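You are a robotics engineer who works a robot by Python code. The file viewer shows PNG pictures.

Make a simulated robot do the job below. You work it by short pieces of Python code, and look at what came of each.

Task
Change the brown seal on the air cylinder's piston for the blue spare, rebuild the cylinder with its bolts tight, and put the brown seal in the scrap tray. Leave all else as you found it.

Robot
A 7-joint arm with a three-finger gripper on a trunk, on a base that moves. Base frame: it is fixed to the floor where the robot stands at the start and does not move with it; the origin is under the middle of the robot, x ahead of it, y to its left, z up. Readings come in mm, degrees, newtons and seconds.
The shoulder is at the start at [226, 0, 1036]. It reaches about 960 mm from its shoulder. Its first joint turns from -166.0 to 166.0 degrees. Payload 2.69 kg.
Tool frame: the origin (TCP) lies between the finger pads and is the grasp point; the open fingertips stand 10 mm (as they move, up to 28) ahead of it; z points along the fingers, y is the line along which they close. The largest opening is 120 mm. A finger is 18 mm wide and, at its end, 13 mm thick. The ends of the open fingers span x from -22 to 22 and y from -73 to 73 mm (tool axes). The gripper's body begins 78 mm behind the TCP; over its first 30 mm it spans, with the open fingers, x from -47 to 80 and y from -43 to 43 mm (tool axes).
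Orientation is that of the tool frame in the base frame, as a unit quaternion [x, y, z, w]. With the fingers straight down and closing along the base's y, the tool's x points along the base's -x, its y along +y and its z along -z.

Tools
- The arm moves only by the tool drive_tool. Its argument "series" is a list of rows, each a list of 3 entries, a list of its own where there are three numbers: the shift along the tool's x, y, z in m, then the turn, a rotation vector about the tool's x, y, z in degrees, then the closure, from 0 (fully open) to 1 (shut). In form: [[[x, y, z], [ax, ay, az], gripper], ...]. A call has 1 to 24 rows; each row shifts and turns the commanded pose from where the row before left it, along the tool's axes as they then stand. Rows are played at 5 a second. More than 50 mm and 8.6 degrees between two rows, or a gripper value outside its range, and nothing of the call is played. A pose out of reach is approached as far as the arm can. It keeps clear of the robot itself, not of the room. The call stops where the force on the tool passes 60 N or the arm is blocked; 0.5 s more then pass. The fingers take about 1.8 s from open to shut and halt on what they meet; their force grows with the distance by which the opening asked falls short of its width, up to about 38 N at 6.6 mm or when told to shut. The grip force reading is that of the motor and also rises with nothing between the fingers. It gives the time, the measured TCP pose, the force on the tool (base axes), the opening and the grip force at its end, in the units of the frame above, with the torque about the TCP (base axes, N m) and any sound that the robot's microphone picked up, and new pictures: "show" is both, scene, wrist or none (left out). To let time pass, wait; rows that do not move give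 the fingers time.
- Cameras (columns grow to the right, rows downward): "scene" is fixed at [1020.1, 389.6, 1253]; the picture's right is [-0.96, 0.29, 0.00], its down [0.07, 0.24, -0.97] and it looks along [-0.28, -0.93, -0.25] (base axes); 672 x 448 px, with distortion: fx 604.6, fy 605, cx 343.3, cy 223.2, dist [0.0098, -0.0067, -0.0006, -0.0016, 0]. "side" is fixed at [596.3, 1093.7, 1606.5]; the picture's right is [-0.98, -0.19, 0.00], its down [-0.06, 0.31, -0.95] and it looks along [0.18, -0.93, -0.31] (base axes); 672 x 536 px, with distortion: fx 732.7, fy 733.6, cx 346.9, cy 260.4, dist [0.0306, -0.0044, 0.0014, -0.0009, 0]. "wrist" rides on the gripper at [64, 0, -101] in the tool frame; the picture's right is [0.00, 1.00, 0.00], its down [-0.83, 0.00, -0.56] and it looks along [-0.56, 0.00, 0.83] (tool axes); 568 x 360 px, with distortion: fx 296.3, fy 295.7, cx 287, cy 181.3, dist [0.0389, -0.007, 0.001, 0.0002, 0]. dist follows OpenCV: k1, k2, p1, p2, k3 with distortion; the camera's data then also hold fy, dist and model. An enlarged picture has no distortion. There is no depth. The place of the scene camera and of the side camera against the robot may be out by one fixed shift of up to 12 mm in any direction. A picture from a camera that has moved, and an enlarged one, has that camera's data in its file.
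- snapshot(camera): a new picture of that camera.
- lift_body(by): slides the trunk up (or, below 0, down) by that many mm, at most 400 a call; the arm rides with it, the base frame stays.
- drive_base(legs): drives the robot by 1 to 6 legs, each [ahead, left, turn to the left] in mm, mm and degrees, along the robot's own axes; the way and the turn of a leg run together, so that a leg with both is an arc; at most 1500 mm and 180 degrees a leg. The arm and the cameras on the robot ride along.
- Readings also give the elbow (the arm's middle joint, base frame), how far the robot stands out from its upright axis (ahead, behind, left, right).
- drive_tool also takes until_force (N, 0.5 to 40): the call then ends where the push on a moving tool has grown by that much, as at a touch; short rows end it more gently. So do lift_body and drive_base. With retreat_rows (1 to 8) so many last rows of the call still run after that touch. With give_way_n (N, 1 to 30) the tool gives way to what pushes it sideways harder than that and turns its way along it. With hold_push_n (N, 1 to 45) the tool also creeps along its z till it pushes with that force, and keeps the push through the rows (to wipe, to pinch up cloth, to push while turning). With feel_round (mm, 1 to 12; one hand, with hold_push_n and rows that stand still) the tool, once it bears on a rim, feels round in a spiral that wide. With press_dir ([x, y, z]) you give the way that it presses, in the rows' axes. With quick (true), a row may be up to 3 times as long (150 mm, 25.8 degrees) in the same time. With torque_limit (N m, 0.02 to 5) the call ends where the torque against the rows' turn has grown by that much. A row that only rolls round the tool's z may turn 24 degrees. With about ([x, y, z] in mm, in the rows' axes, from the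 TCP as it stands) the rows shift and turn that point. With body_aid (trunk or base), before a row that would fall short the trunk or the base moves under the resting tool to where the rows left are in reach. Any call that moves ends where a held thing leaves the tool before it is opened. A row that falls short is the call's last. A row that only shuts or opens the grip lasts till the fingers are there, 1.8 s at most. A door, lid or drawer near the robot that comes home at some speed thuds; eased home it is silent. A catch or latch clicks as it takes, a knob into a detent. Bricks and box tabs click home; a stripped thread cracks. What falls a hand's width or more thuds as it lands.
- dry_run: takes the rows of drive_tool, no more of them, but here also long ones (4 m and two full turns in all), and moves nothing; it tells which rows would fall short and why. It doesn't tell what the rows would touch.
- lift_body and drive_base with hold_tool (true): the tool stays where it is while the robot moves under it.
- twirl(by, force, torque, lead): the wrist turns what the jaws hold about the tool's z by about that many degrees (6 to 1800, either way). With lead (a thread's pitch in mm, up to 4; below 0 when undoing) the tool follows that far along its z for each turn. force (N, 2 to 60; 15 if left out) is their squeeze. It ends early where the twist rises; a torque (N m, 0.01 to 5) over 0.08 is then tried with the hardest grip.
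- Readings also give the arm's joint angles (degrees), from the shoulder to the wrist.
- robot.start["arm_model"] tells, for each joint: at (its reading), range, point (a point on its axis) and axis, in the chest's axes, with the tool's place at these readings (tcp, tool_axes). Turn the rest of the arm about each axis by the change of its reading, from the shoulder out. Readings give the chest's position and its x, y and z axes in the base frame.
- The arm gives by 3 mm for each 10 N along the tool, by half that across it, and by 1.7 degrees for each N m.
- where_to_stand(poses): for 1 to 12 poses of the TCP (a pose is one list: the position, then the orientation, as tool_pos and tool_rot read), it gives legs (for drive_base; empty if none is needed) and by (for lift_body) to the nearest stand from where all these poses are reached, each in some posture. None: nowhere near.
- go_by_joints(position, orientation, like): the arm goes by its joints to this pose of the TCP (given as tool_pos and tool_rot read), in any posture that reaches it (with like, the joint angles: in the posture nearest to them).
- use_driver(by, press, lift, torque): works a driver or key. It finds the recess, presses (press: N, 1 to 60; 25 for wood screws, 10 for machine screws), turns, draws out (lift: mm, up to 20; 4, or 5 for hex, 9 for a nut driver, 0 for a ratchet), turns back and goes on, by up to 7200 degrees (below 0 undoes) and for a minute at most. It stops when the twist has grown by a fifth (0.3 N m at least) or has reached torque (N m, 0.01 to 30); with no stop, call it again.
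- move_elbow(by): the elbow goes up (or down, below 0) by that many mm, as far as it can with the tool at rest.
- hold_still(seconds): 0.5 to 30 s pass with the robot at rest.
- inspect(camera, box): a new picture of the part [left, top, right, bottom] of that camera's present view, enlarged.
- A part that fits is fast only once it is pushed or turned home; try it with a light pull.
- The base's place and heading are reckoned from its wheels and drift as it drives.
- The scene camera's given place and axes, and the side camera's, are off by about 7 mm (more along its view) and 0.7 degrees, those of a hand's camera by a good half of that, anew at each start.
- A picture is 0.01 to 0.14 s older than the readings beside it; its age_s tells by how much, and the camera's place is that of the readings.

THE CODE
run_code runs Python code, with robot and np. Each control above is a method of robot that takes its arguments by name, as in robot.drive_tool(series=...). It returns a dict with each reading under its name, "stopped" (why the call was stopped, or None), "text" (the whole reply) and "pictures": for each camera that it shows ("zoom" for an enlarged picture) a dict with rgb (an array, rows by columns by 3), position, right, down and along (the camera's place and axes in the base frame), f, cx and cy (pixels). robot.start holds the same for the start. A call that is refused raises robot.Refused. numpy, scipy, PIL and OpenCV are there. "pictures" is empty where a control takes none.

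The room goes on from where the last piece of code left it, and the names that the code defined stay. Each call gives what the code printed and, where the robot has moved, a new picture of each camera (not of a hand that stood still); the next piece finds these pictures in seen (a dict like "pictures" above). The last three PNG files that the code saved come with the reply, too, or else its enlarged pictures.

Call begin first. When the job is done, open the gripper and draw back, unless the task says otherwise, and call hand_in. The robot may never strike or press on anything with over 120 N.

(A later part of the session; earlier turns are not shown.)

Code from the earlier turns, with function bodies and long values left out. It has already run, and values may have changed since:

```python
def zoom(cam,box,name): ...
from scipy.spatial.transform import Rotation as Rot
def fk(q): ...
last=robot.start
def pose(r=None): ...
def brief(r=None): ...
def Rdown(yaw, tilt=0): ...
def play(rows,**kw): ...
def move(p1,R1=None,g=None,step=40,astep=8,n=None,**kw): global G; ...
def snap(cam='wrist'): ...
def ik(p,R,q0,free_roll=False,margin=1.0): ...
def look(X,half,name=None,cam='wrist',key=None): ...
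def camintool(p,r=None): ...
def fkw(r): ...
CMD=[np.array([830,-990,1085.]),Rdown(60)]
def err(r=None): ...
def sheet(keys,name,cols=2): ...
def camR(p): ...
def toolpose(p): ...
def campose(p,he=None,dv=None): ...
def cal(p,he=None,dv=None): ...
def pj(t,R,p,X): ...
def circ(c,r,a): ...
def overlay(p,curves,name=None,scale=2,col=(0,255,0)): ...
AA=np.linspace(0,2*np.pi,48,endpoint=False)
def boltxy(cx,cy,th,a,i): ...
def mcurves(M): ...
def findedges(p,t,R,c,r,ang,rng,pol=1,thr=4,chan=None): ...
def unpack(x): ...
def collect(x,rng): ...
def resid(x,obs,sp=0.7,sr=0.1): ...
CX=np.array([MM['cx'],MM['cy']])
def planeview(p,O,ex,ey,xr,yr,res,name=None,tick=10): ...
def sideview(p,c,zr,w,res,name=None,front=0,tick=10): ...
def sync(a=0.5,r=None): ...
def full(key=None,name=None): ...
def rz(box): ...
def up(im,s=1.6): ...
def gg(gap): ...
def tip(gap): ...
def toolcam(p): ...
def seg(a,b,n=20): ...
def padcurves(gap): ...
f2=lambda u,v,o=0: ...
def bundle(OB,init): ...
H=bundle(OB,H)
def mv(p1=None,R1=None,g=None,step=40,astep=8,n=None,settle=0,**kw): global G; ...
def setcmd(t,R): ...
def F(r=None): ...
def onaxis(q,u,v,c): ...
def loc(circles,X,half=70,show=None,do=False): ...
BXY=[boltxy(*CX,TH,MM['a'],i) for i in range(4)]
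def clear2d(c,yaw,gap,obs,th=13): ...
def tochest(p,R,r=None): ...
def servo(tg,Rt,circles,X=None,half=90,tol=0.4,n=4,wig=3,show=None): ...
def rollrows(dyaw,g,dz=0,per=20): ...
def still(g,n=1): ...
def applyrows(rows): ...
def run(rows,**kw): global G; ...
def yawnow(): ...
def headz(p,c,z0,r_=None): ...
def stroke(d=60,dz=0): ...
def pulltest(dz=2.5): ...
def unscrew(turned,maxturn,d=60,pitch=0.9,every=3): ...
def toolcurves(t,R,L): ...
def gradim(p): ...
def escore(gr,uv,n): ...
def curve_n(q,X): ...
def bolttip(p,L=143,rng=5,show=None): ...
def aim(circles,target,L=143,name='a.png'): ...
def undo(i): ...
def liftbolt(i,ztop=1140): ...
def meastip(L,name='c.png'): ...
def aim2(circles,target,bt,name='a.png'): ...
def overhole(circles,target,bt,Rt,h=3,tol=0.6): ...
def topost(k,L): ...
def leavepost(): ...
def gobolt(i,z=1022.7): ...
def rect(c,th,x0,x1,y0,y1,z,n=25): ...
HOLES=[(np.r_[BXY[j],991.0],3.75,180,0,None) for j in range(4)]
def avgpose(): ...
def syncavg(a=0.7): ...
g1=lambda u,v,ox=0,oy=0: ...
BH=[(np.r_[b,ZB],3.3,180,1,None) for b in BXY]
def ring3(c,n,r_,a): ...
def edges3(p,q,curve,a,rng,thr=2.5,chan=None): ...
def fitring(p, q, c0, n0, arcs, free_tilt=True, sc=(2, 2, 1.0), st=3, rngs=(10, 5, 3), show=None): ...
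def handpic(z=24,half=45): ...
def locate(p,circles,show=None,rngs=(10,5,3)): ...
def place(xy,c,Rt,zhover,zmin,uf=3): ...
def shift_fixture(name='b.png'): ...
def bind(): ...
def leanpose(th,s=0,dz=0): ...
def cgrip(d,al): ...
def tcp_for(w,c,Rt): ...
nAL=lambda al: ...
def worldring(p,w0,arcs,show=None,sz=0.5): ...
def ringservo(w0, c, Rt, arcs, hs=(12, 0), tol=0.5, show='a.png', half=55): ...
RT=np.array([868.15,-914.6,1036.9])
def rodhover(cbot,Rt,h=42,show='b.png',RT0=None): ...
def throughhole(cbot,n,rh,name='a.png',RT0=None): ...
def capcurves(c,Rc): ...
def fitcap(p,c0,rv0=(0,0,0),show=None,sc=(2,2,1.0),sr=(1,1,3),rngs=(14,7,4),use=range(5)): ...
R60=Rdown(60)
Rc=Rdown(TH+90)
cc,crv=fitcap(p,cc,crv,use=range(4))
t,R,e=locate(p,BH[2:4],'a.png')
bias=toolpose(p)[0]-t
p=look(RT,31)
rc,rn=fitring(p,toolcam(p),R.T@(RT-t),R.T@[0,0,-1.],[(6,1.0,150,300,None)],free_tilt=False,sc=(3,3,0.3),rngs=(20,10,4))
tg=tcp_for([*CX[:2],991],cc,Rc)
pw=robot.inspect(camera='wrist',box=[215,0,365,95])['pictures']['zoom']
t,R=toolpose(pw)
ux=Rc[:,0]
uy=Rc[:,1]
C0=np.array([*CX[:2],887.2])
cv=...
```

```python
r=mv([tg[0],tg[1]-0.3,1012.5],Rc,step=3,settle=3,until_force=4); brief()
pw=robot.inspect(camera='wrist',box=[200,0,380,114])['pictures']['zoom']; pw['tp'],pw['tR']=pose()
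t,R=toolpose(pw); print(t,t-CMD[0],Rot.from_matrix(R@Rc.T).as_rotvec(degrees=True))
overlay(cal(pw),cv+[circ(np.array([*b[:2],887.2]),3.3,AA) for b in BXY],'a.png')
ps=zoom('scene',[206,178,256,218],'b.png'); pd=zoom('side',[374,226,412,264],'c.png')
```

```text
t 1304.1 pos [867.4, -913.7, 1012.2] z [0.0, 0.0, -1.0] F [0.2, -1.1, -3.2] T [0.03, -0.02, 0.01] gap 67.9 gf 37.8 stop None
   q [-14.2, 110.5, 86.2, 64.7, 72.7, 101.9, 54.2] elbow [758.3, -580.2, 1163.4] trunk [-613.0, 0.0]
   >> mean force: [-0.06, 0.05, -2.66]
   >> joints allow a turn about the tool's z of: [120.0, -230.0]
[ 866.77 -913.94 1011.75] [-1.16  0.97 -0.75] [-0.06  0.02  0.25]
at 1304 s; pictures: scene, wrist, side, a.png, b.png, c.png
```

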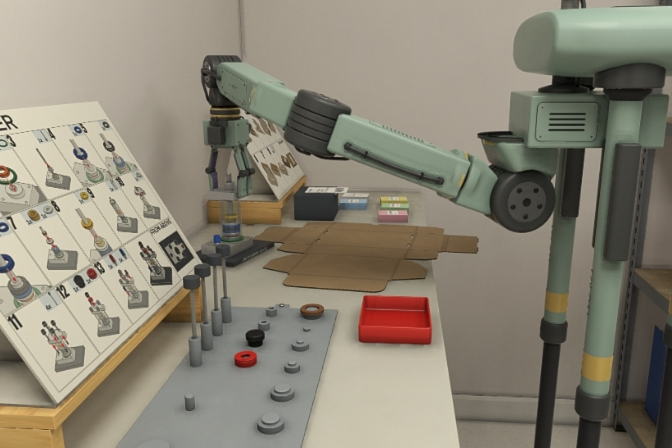

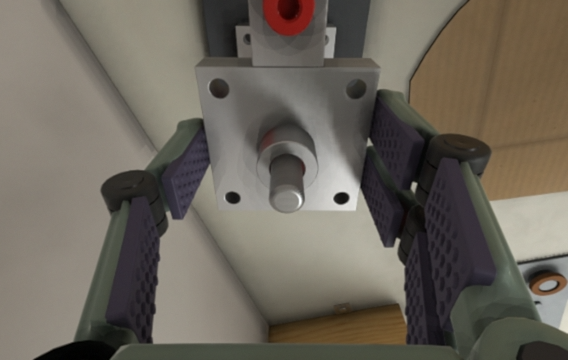

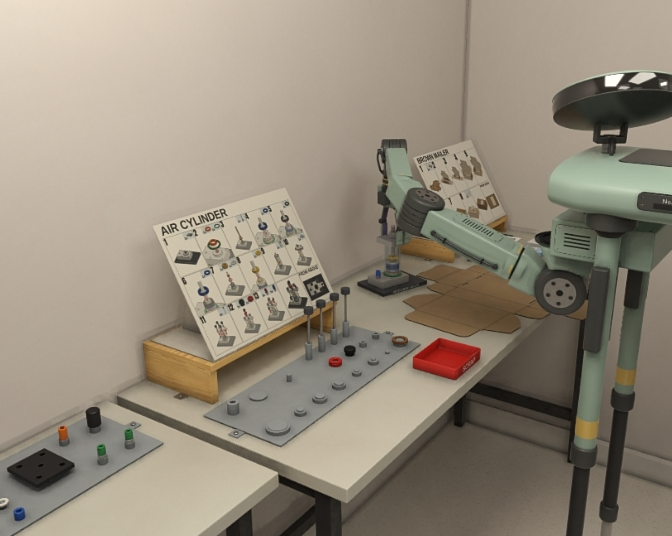

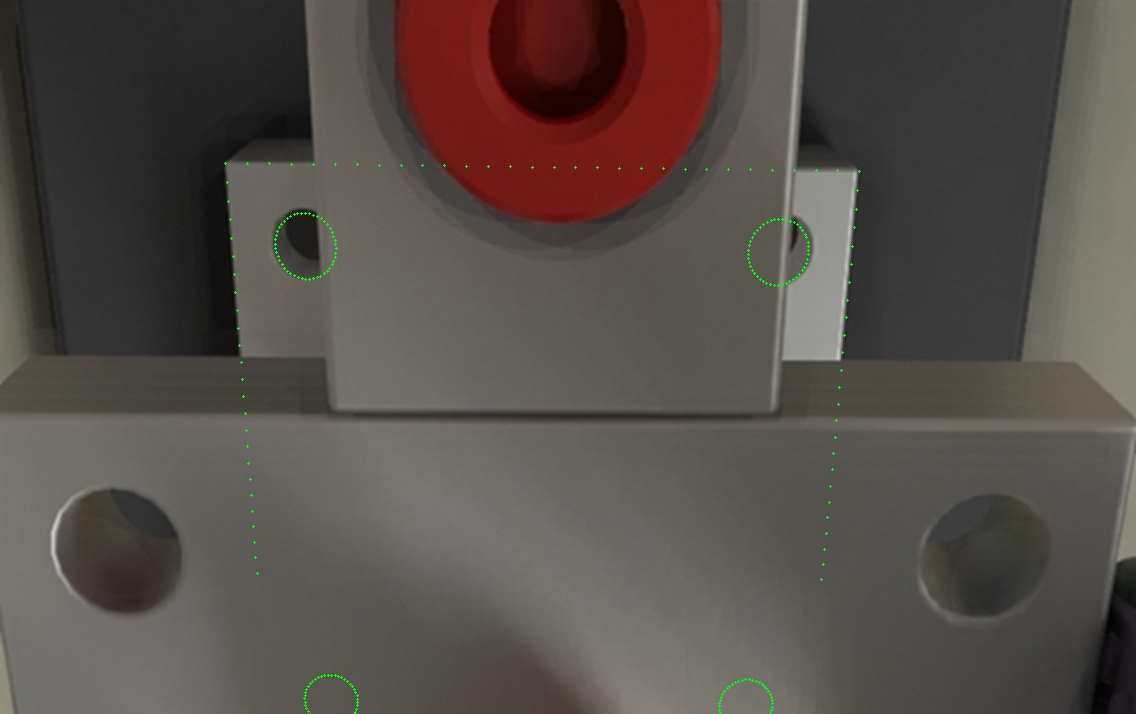

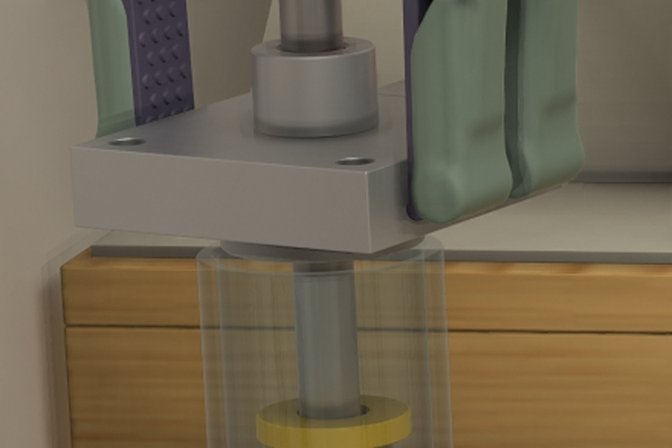

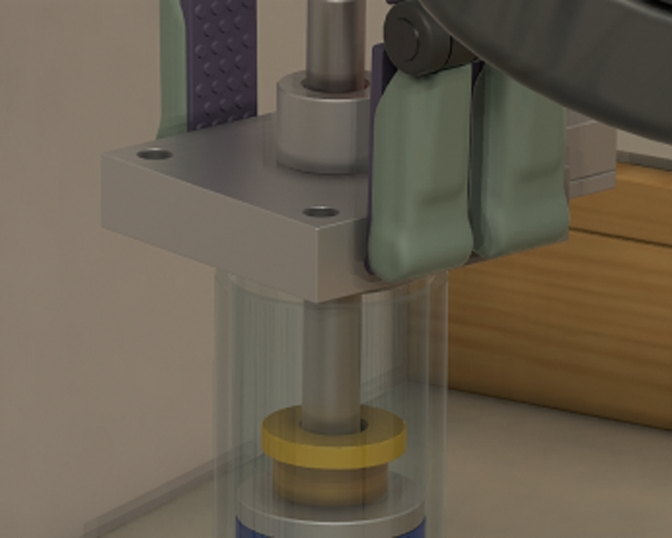

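```python
setcmd([866.9,-914.0,1011.9],Rot.from_euler('z',0.25,degrees=True).as_matrix()@Rc)
r=mv([867.5,-914.45,1010.5],Rc,settle=1,until_force=5)
if not r['stopped']: r=mv([867.7,-914.55,999.5],Rc,step=1.2,until_force=5)
brief()
pw=robot.inspect(camera='wrist',box=[200,0,380,114])['pictures']['zoom']; pw['tp'],pw['tR']=pose()
t,R=toolpose(pw); print(t,t-CMD[0],Rot.from_matrix(R@Rc.T).as_rotvec(degrees=True))
overlay(cal(pw),cv+[circ(np.array([*b[:2],887.2]),3.3,AA) for b in BXY],'a.png')
ps=zoom('scene',[206,178,256,218],'b.png'); pd=zoom('side',[374,226,412,264],'c.png')
```

```text
STOP: stopped in row 10: the force on the tool changed by as much as was asked; the commanded pose now lies on the row's line, as far along as the tool got
t 1307.3 pos [867.7, -914.7, 1002.6] z [-0.001, 0.002, -1.0] F [0.3, 0.1, -1.8] T [0.04, -0.04, 0.01] gap 67.9 gf 37.1 stop stopped in row 10: the force on the tool changed by as much as was asked; the commanded pose now lies on the row's line, as far along as the tool got
   q [-14.4, 109.9, 86.5, 65.5, 73.1, 101.2, 54.4] elbow [757.0, -577.8, 1160.1] trunk [-613.0, 1.0]
   >> joints allow a turn about the tool's z of: [120.0, -230.0]
   >> stopped in row 10: the force on the tool changed by as much as was asked; the commanded pose now lies on the row's line, as far along as the tool got
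[ 866.77 -914.29 1003.3 ] [-0.88  0.23  0.7 ] [ 0.07  0.03 -0.34]
at 1307 s; pictures: scene, wrist, side, a.png, b.png, c.png
```

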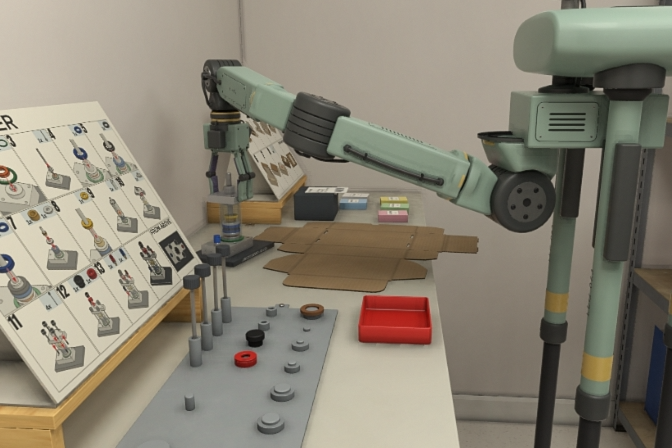

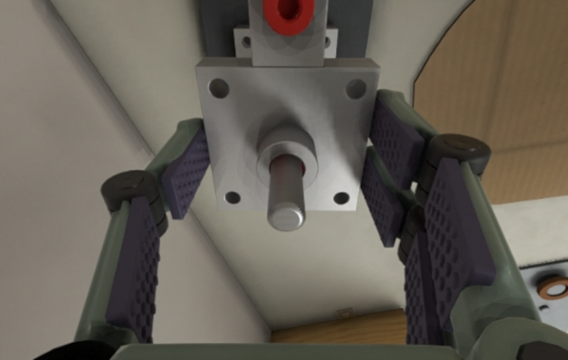

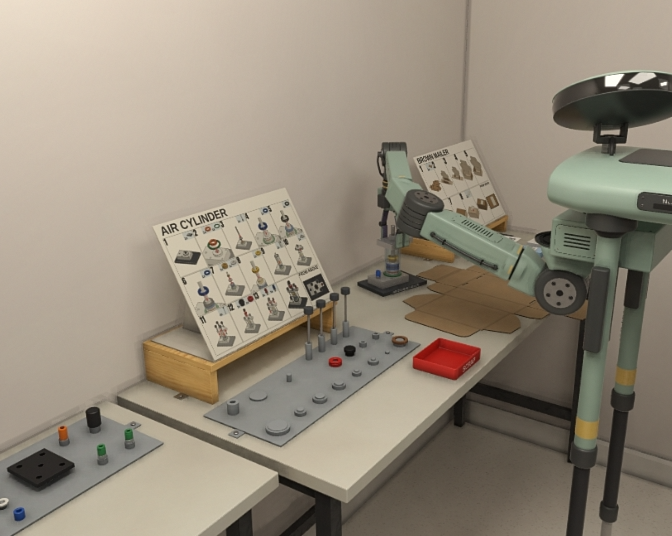

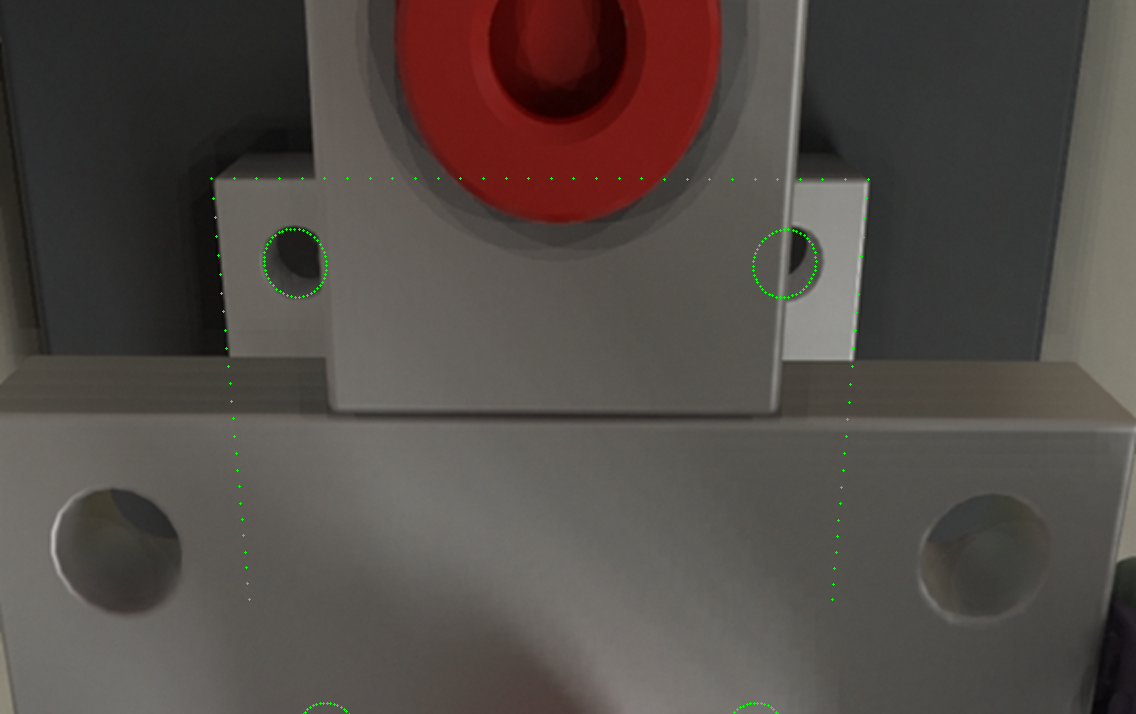

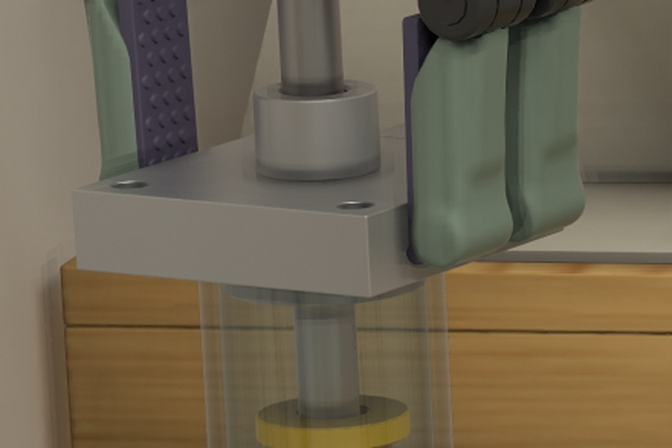

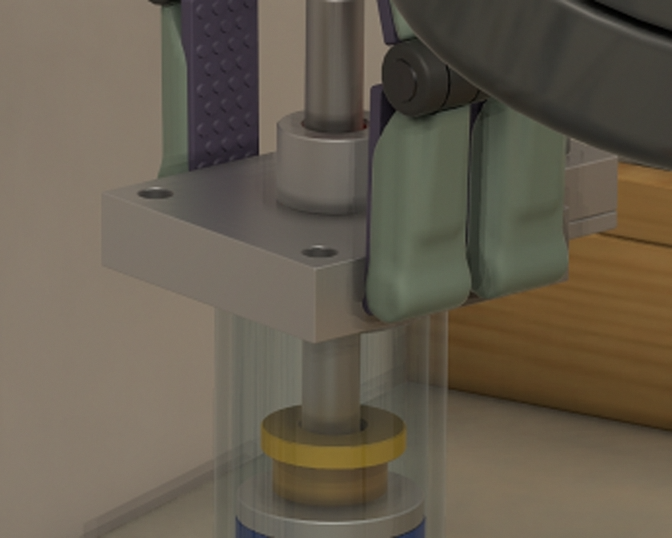

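```python
r=mv(CMD[0]+[1.0,-0.2,-0.6],Rot.from_euler('z',0.2,degrees=True).as_matrix()@Rc,settle=3); print(r['tool_pos'],F())
z0=CMD[0][2]
for k in range(5):
    r=mv(CMD[0]+[0,0,-1.3],settle=2); print(round(CMD[0][2],1),r['tool_pos'],F())
    if F()[2]>8: break
mv([CMD[0][0],CMD[0][1],z0-0.5],step=2.5,settle=3); print(F())
pw=robot.inspect(camera='wrist',box=[200,0,380,114])['pictures']['zoom']; pw['tp'],pw['tR']=pose()
t,R=toolpose(pw); print(t,t-CMD[0],Rot.from_matrix(R@Rc.T).as_rotvec(degrees=True))
overlay(cal(pw),cv+[circ(np.array([*b[:2],887.2]),3.3,AA) for b in BXY],'a.png')
mv(g=gg(84),settle=4); print(F())
r=mv(CMD[0]+[0,0,30],step=6,until_force=4)
mv([CMD[0][0],CMD[0][1],1085],step=25,settle=3)
p=look([*CX[:2],960],85); overlay(cal(p),[circ(c_,r_,AA) for c_,r_,*_ in HOLES+BH],'b.png')
```

```text
[869.1, -914.0, 1004.6] [-0.72  0.34 -0.16]
1000.7 [869.4, -914.0, 1004.6] [-1.07  0.58  2.39]
999.4 [869.2, -913.8, 1004.6] [ 0.16 -0.68  4.3 ]
998.1 [869.0, -913.7, 1004.5] [ 0.5  -0.11  7.9 ]
996.8 [869.3, -913.8, 1004.5] [-0.66  0.12  9.55]
[-0.1  -0.24  1.09]
[ 867.87 -914.4  1004.35] [-0.78  0.32  2.85] [ 0.04  0.   -0.29]
[-0.13 -0.31  0.13]
at 1317 s; pictures: scene, wrist, side, a.png, b.png
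```

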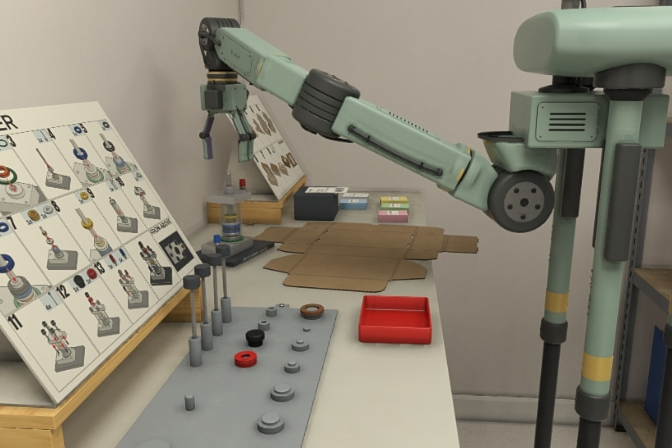

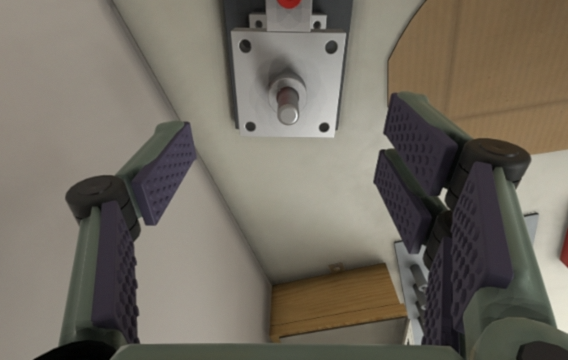

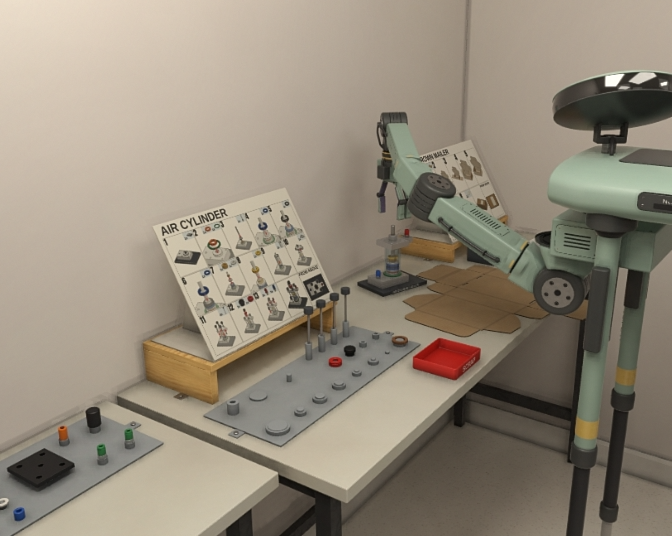

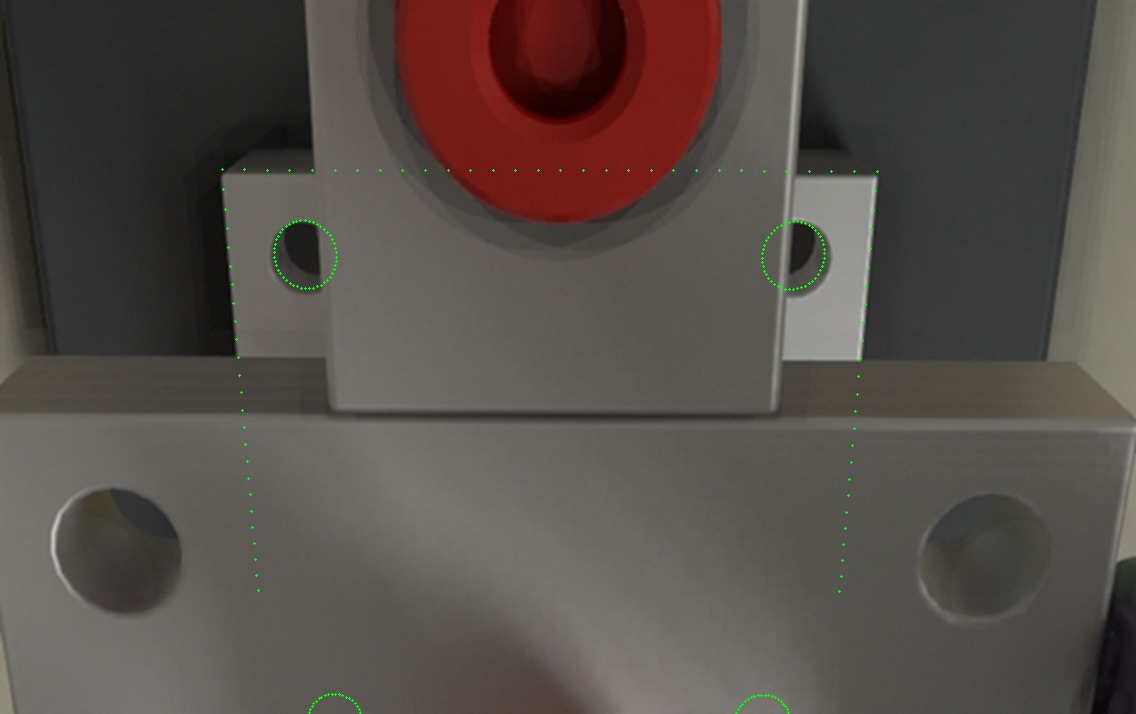

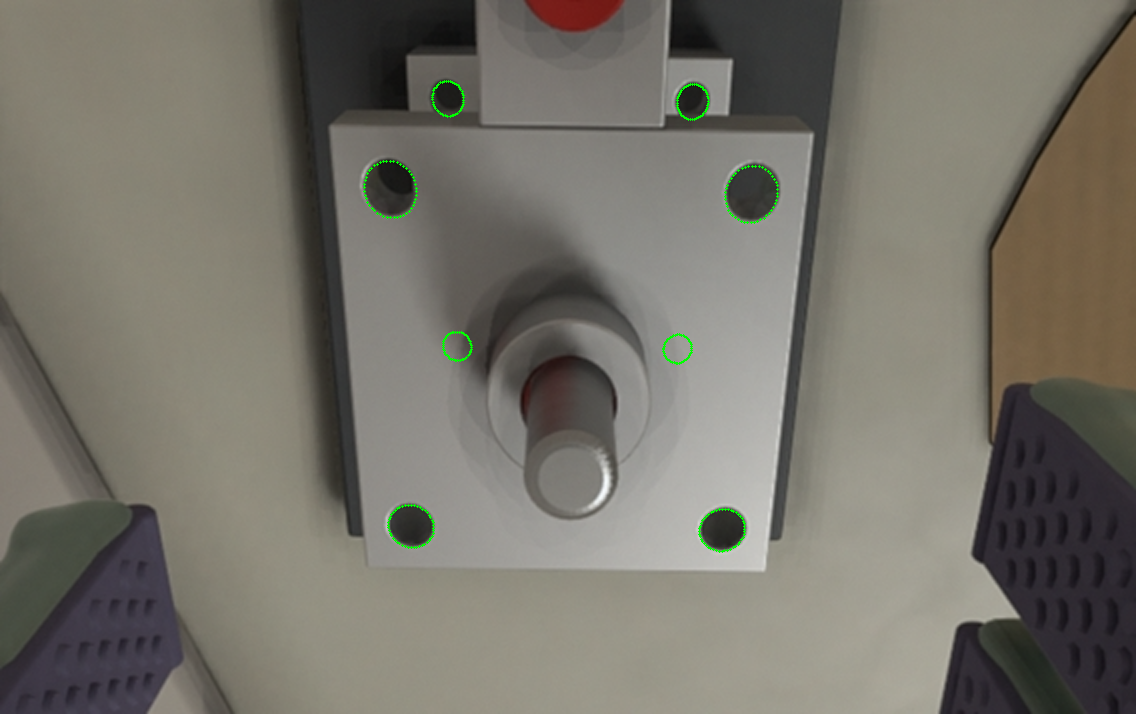

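```python
zoom('scene',[190,172,280,258],'b.png')
import linecache
print(gobolt.__code__.co_filename, leavepost.__code__.co_filename, fitcap.__code__.co_filename)
ks=[k for k in linecache.cache if k[:4]==gobolt.__code__.co_filename[:4]]
print(len(ks))
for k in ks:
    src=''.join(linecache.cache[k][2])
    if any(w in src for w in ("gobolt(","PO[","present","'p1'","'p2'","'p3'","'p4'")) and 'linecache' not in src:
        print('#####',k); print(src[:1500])
```

```text
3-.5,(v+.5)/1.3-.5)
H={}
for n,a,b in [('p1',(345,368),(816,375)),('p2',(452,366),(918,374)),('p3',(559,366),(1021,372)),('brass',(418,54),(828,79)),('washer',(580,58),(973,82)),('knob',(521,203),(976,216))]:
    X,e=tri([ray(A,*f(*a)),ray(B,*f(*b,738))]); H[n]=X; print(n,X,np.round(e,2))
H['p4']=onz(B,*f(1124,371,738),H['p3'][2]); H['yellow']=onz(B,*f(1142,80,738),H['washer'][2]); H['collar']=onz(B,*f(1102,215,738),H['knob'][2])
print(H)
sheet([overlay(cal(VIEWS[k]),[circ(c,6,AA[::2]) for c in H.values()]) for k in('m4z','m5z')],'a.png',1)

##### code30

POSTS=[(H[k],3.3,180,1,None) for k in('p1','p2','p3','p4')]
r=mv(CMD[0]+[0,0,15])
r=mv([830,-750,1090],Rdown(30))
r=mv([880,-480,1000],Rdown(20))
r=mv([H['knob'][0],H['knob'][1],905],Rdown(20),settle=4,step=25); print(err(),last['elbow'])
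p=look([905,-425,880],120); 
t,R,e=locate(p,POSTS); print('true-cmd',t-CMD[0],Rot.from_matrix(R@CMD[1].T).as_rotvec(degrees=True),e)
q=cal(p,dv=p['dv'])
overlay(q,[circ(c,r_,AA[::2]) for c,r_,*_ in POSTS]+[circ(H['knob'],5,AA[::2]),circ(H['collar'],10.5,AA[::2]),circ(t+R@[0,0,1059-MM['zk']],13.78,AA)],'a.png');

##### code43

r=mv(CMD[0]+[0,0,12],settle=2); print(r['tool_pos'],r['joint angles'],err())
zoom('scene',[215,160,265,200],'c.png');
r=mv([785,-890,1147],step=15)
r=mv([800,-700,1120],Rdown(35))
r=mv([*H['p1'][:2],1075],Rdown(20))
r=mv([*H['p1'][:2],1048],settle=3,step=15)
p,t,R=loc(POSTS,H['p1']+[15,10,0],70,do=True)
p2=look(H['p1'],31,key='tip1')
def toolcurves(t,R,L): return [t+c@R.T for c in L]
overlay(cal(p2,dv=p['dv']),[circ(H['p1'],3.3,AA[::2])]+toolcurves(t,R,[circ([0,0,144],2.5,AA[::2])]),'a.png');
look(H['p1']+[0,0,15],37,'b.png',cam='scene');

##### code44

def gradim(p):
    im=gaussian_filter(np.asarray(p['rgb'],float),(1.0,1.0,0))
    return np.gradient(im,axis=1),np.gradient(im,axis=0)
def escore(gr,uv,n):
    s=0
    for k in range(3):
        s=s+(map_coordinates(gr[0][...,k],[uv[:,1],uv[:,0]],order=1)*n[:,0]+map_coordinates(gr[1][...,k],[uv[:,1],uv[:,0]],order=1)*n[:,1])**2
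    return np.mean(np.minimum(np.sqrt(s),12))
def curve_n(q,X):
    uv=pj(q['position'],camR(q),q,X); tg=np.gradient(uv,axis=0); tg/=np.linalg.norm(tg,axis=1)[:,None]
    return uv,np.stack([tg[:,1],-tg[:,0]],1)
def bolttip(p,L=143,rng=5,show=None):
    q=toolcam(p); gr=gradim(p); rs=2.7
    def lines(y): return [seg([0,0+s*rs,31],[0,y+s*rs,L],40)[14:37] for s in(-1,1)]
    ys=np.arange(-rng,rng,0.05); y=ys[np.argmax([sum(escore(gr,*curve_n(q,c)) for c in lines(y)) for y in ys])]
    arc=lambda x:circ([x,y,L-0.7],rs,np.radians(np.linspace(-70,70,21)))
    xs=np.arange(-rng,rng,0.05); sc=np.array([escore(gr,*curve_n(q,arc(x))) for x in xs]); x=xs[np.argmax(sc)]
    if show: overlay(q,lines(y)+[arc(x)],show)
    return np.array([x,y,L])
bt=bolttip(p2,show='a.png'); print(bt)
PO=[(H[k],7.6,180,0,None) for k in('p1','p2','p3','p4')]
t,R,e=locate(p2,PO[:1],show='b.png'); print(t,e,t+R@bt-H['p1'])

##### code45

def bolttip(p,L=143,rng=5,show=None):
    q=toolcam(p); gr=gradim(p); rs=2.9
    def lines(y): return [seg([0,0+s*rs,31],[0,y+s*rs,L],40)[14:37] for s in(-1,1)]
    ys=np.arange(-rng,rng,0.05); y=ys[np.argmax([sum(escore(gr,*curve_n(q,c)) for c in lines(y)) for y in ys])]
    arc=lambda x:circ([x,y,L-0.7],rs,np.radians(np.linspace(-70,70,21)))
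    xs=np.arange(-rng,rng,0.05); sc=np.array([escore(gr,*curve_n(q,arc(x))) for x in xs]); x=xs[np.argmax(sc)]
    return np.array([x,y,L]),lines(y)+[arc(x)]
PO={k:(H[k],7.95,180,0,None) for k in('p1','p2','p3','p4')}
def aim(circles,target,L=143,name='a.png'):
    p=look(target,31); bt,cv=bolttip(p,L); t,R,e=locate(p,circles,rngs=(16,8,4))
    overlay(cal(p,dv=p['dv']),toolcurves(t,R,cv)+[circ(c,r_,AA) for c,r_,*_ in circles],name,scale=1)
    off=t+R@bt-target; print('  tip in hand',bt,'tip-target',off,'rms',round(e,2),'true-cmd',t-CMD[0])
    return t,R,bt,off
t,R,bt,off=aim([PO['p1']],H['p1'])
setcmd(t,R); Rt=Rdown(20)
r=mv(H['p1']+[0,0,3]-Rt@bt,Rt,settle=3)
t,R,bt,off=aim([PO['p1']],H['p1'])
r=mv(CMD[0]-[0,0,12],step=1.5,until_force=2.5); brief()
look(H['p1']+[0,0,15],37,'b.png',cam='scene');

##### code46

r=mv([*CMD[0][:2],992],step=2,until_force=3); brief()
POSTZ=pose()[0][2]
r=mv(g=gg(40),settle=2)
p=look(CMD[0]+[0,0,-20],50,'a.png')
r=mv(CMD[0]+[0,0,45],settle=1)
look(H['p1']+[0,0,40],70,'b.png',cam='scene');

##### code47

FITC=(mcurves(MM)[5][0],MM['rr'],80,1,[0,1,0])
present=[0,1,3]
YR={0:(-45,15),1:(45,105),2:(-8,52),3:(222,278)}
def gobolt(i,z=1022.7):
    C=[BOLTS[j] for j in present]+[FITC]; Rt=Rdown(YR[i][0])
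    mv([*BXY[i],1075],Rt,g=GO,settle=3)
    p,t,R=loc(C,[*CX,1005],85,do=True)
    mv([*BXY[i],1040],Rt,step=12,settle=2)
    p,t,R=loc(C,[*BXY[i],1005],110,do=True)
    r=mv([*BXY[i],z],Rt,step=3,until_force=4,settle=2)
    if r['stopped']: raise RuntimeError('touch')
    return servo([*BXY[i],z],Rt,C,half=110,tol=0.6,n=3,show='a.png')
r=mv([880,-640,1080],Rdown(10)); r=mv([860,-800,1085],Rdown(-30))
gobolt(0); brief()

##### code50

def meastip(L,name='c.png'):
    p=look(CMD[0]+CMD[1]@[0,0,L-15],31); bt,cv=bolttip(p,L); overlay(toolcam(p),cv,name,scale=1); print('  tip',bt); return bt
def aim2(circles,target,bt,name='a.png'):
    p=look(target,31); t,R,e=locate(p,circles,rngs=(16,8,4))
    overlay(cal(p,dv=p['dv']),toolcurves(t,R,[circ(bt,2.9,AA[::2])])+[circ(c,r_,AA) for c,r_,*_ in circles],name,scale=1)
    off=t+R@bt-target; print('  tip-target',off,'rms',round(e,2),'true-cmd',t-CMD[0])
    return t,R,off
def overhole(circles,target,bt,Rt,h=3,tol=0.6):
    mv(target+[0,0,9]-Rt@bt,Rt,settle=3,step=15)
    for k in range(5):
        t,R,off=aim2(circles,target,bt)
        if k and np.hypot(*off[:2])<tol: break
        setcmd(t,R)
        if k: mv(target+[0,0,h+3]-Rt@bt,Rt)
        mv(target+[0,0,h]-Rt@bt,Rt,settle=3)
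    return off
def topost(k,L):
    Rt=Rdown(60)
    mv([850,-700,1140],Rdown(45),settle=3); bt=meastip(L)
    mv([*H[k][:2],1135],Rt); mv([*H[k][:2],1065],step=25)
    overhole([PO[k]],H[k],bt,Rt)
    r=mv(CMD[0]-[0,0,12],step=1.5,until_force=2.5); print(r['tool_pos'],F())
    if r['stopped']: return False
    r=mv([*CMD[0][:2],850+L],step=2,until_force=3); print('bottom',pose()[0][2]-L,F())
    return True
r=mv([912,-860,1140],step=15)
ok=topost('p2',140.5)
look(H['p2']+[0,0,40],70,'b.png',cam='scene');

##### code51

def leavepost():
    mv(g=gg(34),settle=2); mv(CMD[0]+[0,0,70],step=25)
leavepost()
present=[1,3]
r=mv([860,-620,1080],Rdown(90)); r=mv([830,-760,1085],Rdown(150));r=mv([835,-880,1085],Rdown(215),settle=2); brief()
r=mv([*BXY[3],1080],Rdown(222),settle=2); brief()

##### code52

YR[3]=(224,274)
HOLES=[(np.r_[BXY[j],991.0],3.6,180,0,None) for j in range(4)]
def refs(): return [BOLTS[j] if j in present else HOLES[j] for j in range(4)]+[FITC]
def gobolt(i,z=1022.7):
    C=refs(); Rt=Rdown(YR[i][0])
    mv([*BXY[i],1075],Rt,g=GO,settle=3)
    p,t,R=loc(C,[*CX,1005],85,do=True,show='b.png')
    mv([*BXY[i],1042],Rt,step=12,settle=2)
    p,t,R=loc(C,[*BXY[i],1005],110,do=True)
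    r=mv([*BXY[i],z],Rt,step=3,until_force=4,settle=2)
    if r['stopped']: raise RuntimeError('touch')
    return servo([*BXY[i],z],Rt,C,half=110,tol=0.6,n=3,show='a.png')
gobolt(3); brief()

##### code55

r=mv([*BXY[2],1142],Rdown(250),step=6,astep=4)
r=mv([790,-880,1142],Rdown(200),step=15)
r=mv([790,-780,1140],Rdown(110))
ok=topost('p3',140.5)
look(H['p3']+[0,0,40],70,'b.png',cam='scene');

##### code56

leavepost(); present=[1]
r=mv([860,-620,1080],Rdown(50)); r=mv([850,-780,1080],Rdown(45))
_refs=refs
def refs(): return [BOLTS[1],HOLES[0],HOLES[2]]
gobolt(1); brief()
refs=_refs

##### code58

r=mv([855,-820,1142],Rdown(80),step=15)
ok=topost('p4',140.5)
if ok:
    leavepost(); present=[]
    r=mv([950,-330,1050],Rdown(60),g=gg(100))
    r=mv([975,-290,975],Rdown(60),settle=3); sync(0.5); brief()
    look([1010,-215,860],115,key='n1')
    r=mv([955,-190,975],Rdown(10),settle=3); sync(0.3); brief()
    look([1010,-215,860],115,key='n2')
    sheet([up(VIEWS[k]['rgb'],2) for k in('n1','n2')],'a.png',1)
at 1317 s; pictures: b.png
```

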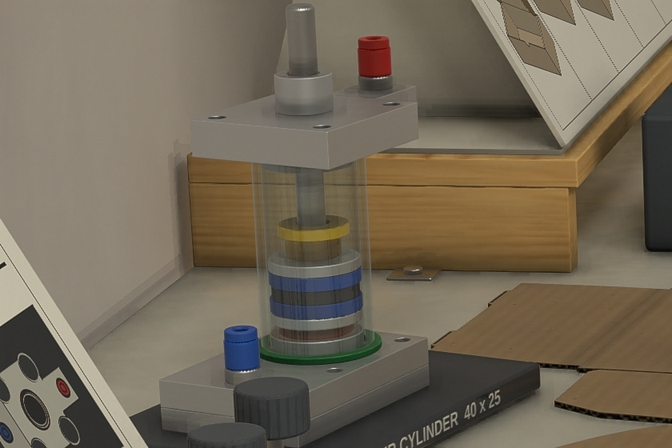

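```python
HARC=[(10.9,0.5,100,260,None),(10.9,13.5,-60,60,None)]
def findhead(k):
    w0=np.array([*H[k][:2],981.])
    mv([*w0[:2],1075],R60,g=gg(36)); mv([*w0[:2],1035],R60,step=20,settle=3)
    p=look(w0,40); t,R=toolpose(p)
    c,n=fitring(p,toolcam(p),R.T@(w0-t),R.T@[0,0,-1.],HARC,free_tilt=False,sc=(3,3,0.5),show='b.png',rngs=(30,12,4))
    w=t+R@c; print('head',w,w-w0); return w
mv([820,-780,1085],R60,g=gg(36)); mv([900,-520,1080],R60)
wh=findhead('p4')
```

```text
ring c [ 3.96  2.68 52.83] tilt [-0.  0.] rms 0.46
head [ 986.61 -389.02  981.75] [-2.37 -1.39  0.75]
at 1322 s; pictures: scene, wrist, side, b.png
```

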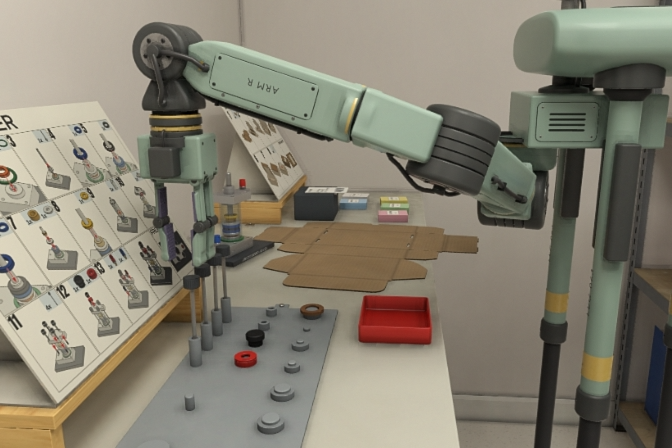

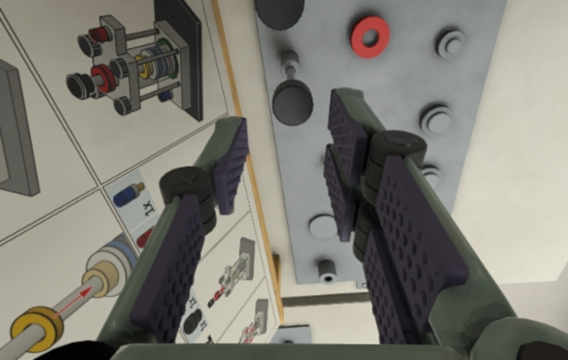

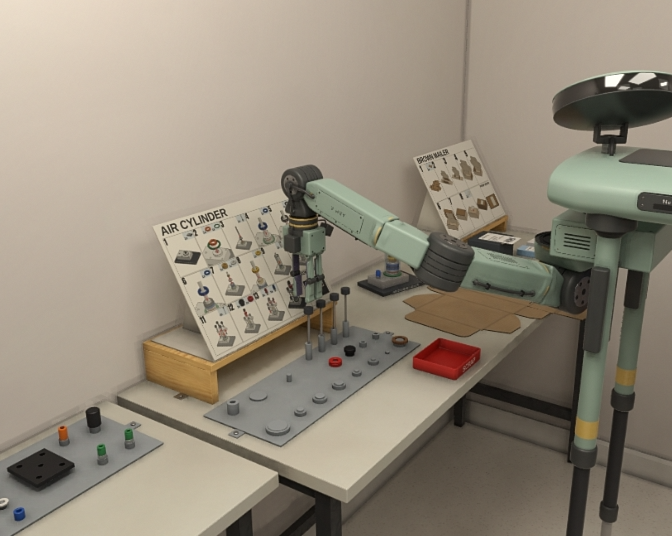

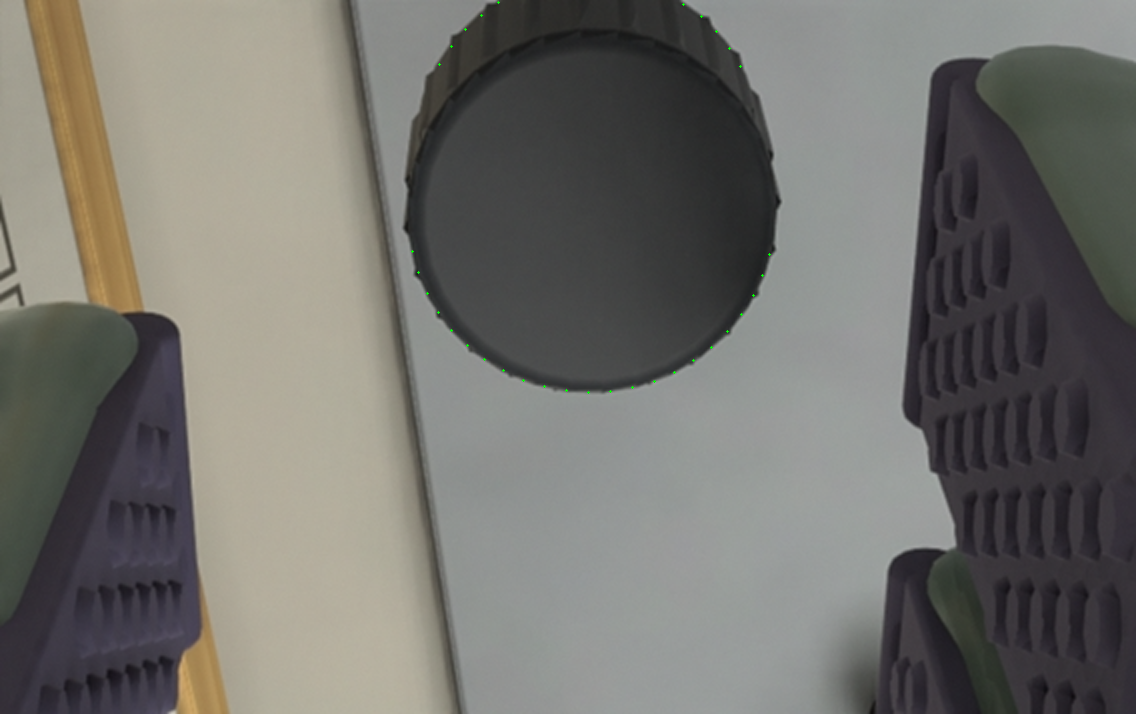

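```python
ch=np.array([0,0,17.9])
def grabbolt(k,w):
    d=(w-H[k])[:2]; L=np.linalg.norm(d); d=d/L*min(L,2.4) if L>1e-6 else d
    n=-np.array([d[0]/105,d[1]/105,1.]); n/=np.linalg.norm(n)
    Rt=Rot.from_rotvec(np.cross([0,0,-1.],n)).as_matrix()@R60
    mv(tcp_for(w+[0,0,14],ch,Rt),Rt,step=10,settle=2)
    for j in range(4):
        r=mv(tcp_for(w,ch,Rt),Rt,step=3.5,until_force=3,settle=3)
        if r['stopped']: return None
        p=look(w+[0,0,-6],42); t,R=toolpose(p)
        c,_=fitring(p,toolcam(p),R.T@(w-t),[0,0,1],HARC,free_tilt=False,sc=(2,2,0.3),show='b.png',rngs=(24,10,4))
        if (np.hypot(*c[:2])<0.6 and abs(c[2]-ch[2])<0.8) or j==3: break
        setcmd(w-R@c,CMD[1]); mv(tcp_for(w+[0,0,3],ch,Rt),Rt)
    if np.hypot(*c[:2])>1.3: return None
    mv(g=gg(27),settle=2); mv(g=1.0,settle=4); print('gap',last['finger_gap'],F())
    r=mv(CMD[0]-n*48,Rt,step=4,until_force=4); print(F())
    if r['stopped']: return None
    mv([CMD[0][0],CMD[0][1],1140],R60,step=20)
    return c
c=grabbolt('p4',wh)
if c is not None:
    mv([850,-700,1140],Rdown(90),settle=3); bt=meastip(141); brief()
```

```text
ring c [ 0.67  1.35 16.99] tilt [-0.  0.] rms 0.45
  ring c [ 0.2   0.37 18.94] tilt [-0.  0.] rms 0.65
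  ring c [ 0.06 -0.68 17.33] tilt [-0.  0.] rms 0.62
  ring c [ 0.21  0.43 17.94] tilt [-0.  0.] rms 0.51
gap 20.6 [-0.1  -0.04  0.02]
[ 0.2 -0.6 -0.6]
  tip [ -0.5    1.15 141.  ]
t 1339.6 pos [849.5, -700.7, 1141.5] z [-0.001, 0.001, -1.0] F [0.2, 0.0, -0.2] T [0.02, -0.01, 0.0] gap 20.6 gf 37.7 stop None
   q [-48.2, 121.5, 69.5, 84.3, 58.4, 110.5, 18.4] elbow [717.3, -393.4, 1235.2] trunk [-613.0, 1.0]
   >> mean force: [-0.4, -0.42, -0.93]
   >> joints allow a turn about the tool's z of: [150.0, -190.0]
at 1340 s; pictures: scene, wrist, side, b.png, c.png
```

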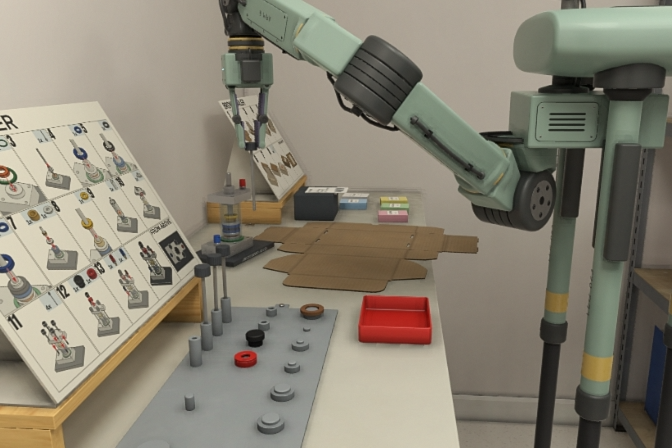

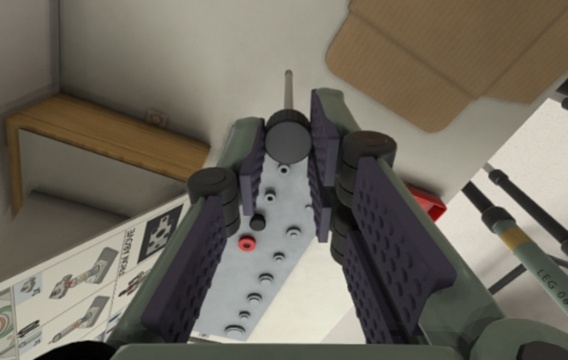

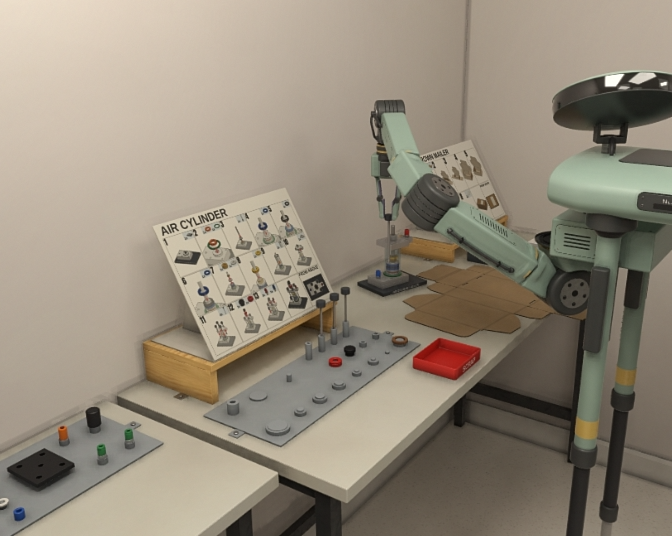

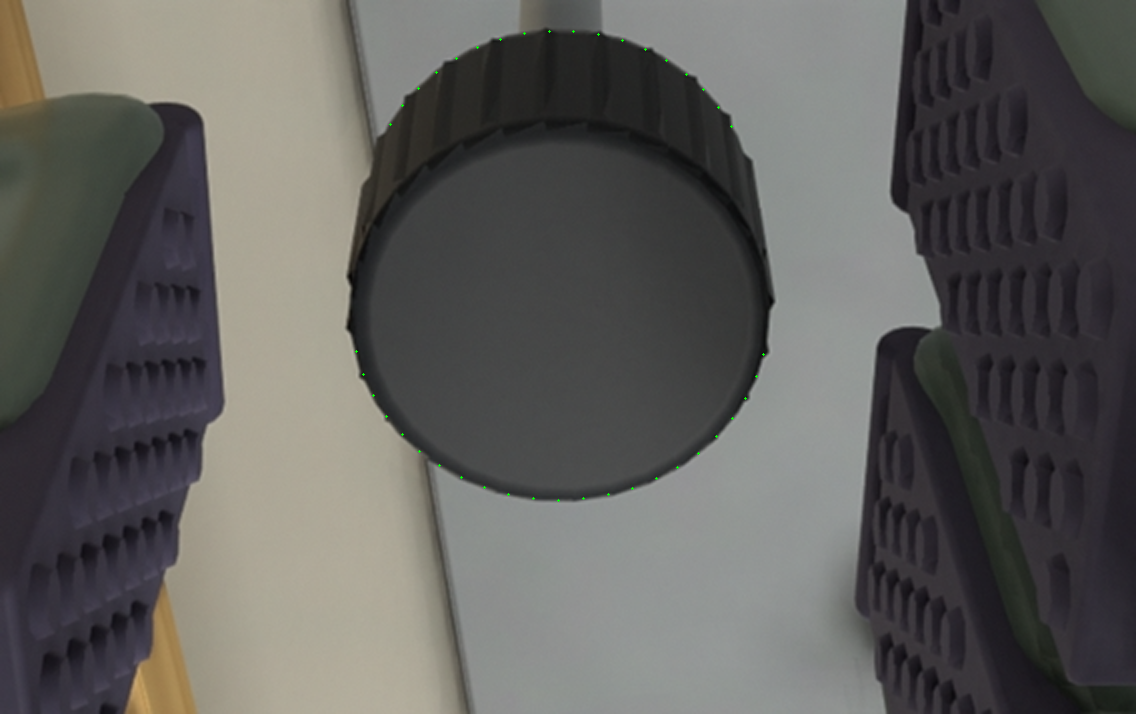

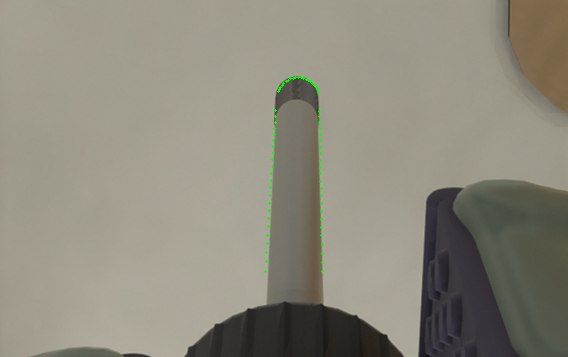

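```python
def Rbolt(yaw,bt):
    n=bt-np.array([0,0,24.]); n/=np.linalg.norm(n)
    return Rdown(yaw)@Rot.from_rotvec(np.cross(n,[0,0,1])).as_matrix()
HEADC={}
def others(i): return [HEADC[j] if j in HEADC else HOLES[j] for j in range(4) if j!=i]
def tiphole(i,bt,Rt,h=3.5,tol=0.5,C=None,n=4):
    T=np.r_[BXY[i],991.]; C=C or others(i)
    for k in range(n+1):
        p=look([*CX[:2],995],55); t,R,e=locate(p,C,rngs=(14,7,3),show='a.png'); off=t+R@bt-T
        print('  tip-hole',off,'rms',round(e,2),'true-cmd',t-CMD[0])
        if (k and np.hypot(*off[:2])<tol) or k==n: break
        setcmd(t,R)
        if k: mv(T+[0,0,h+2.5]-Rt@bt,Rt)
        r=mv(T+[0,0,h]-Rt@bt,Rt,settle=3,step=3,until_force=3)
        if r['stopped']: break
    p2=look(T,31,'b.png')
    return t,R,off
i=1; Rt=Rbolt(105,bt)
mv([855,-820,1142],Rt,step=20)
r=mv(np.r_[BXY[i],991+10]-Rt@bt,Rt,step=10,settle=3); brief()
t,R,off=tiphole(i,bt,Rt)
```

```text
t 1343.3 pos [865.0, -877.8, 1143.6] z [0.01, 0.003, -1.0] F [-0.3, -0.1, -0.5] T [0.01, 0.03, 0.01] gap 20.6 gf 37.6 stop None
   q [-13.0, 121.4, 83.8, 53.1, 67.6, 112.6, 5.0] elbow [725.2, -580.1, 1230.6] trunk [-613.0, 1.0]
   >> mean force: [-0.22, -0.31, -0.53]
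   >> joints allow a turn about the tool's z of: [160.0, -170.0]
  tip-hole [-1.26  0.01 11.48] rms 0.33 true-cmd [-1.17 -0.48  1.48]
  tip-hole [-0.38 -0.52  3.47] rms 0.37 true-cmd [-0.07  0.2  -0.03]
  tip-hole [0.24 0.68 3.85] rms 0.33 true-cmd [0.16 0.38 0.35]
  tip-hole [-0.98  0.05  2.75] rms 0.33 true-cmd [-1.23 -0.28 -0.75]
  tip-hole [ 0.24 -0.53  4.38] rms 0.34 true-cmd [0.63 0.1  0.88]
at 1349 s; pictures: scene, wrist, side, a.png, b.png
```

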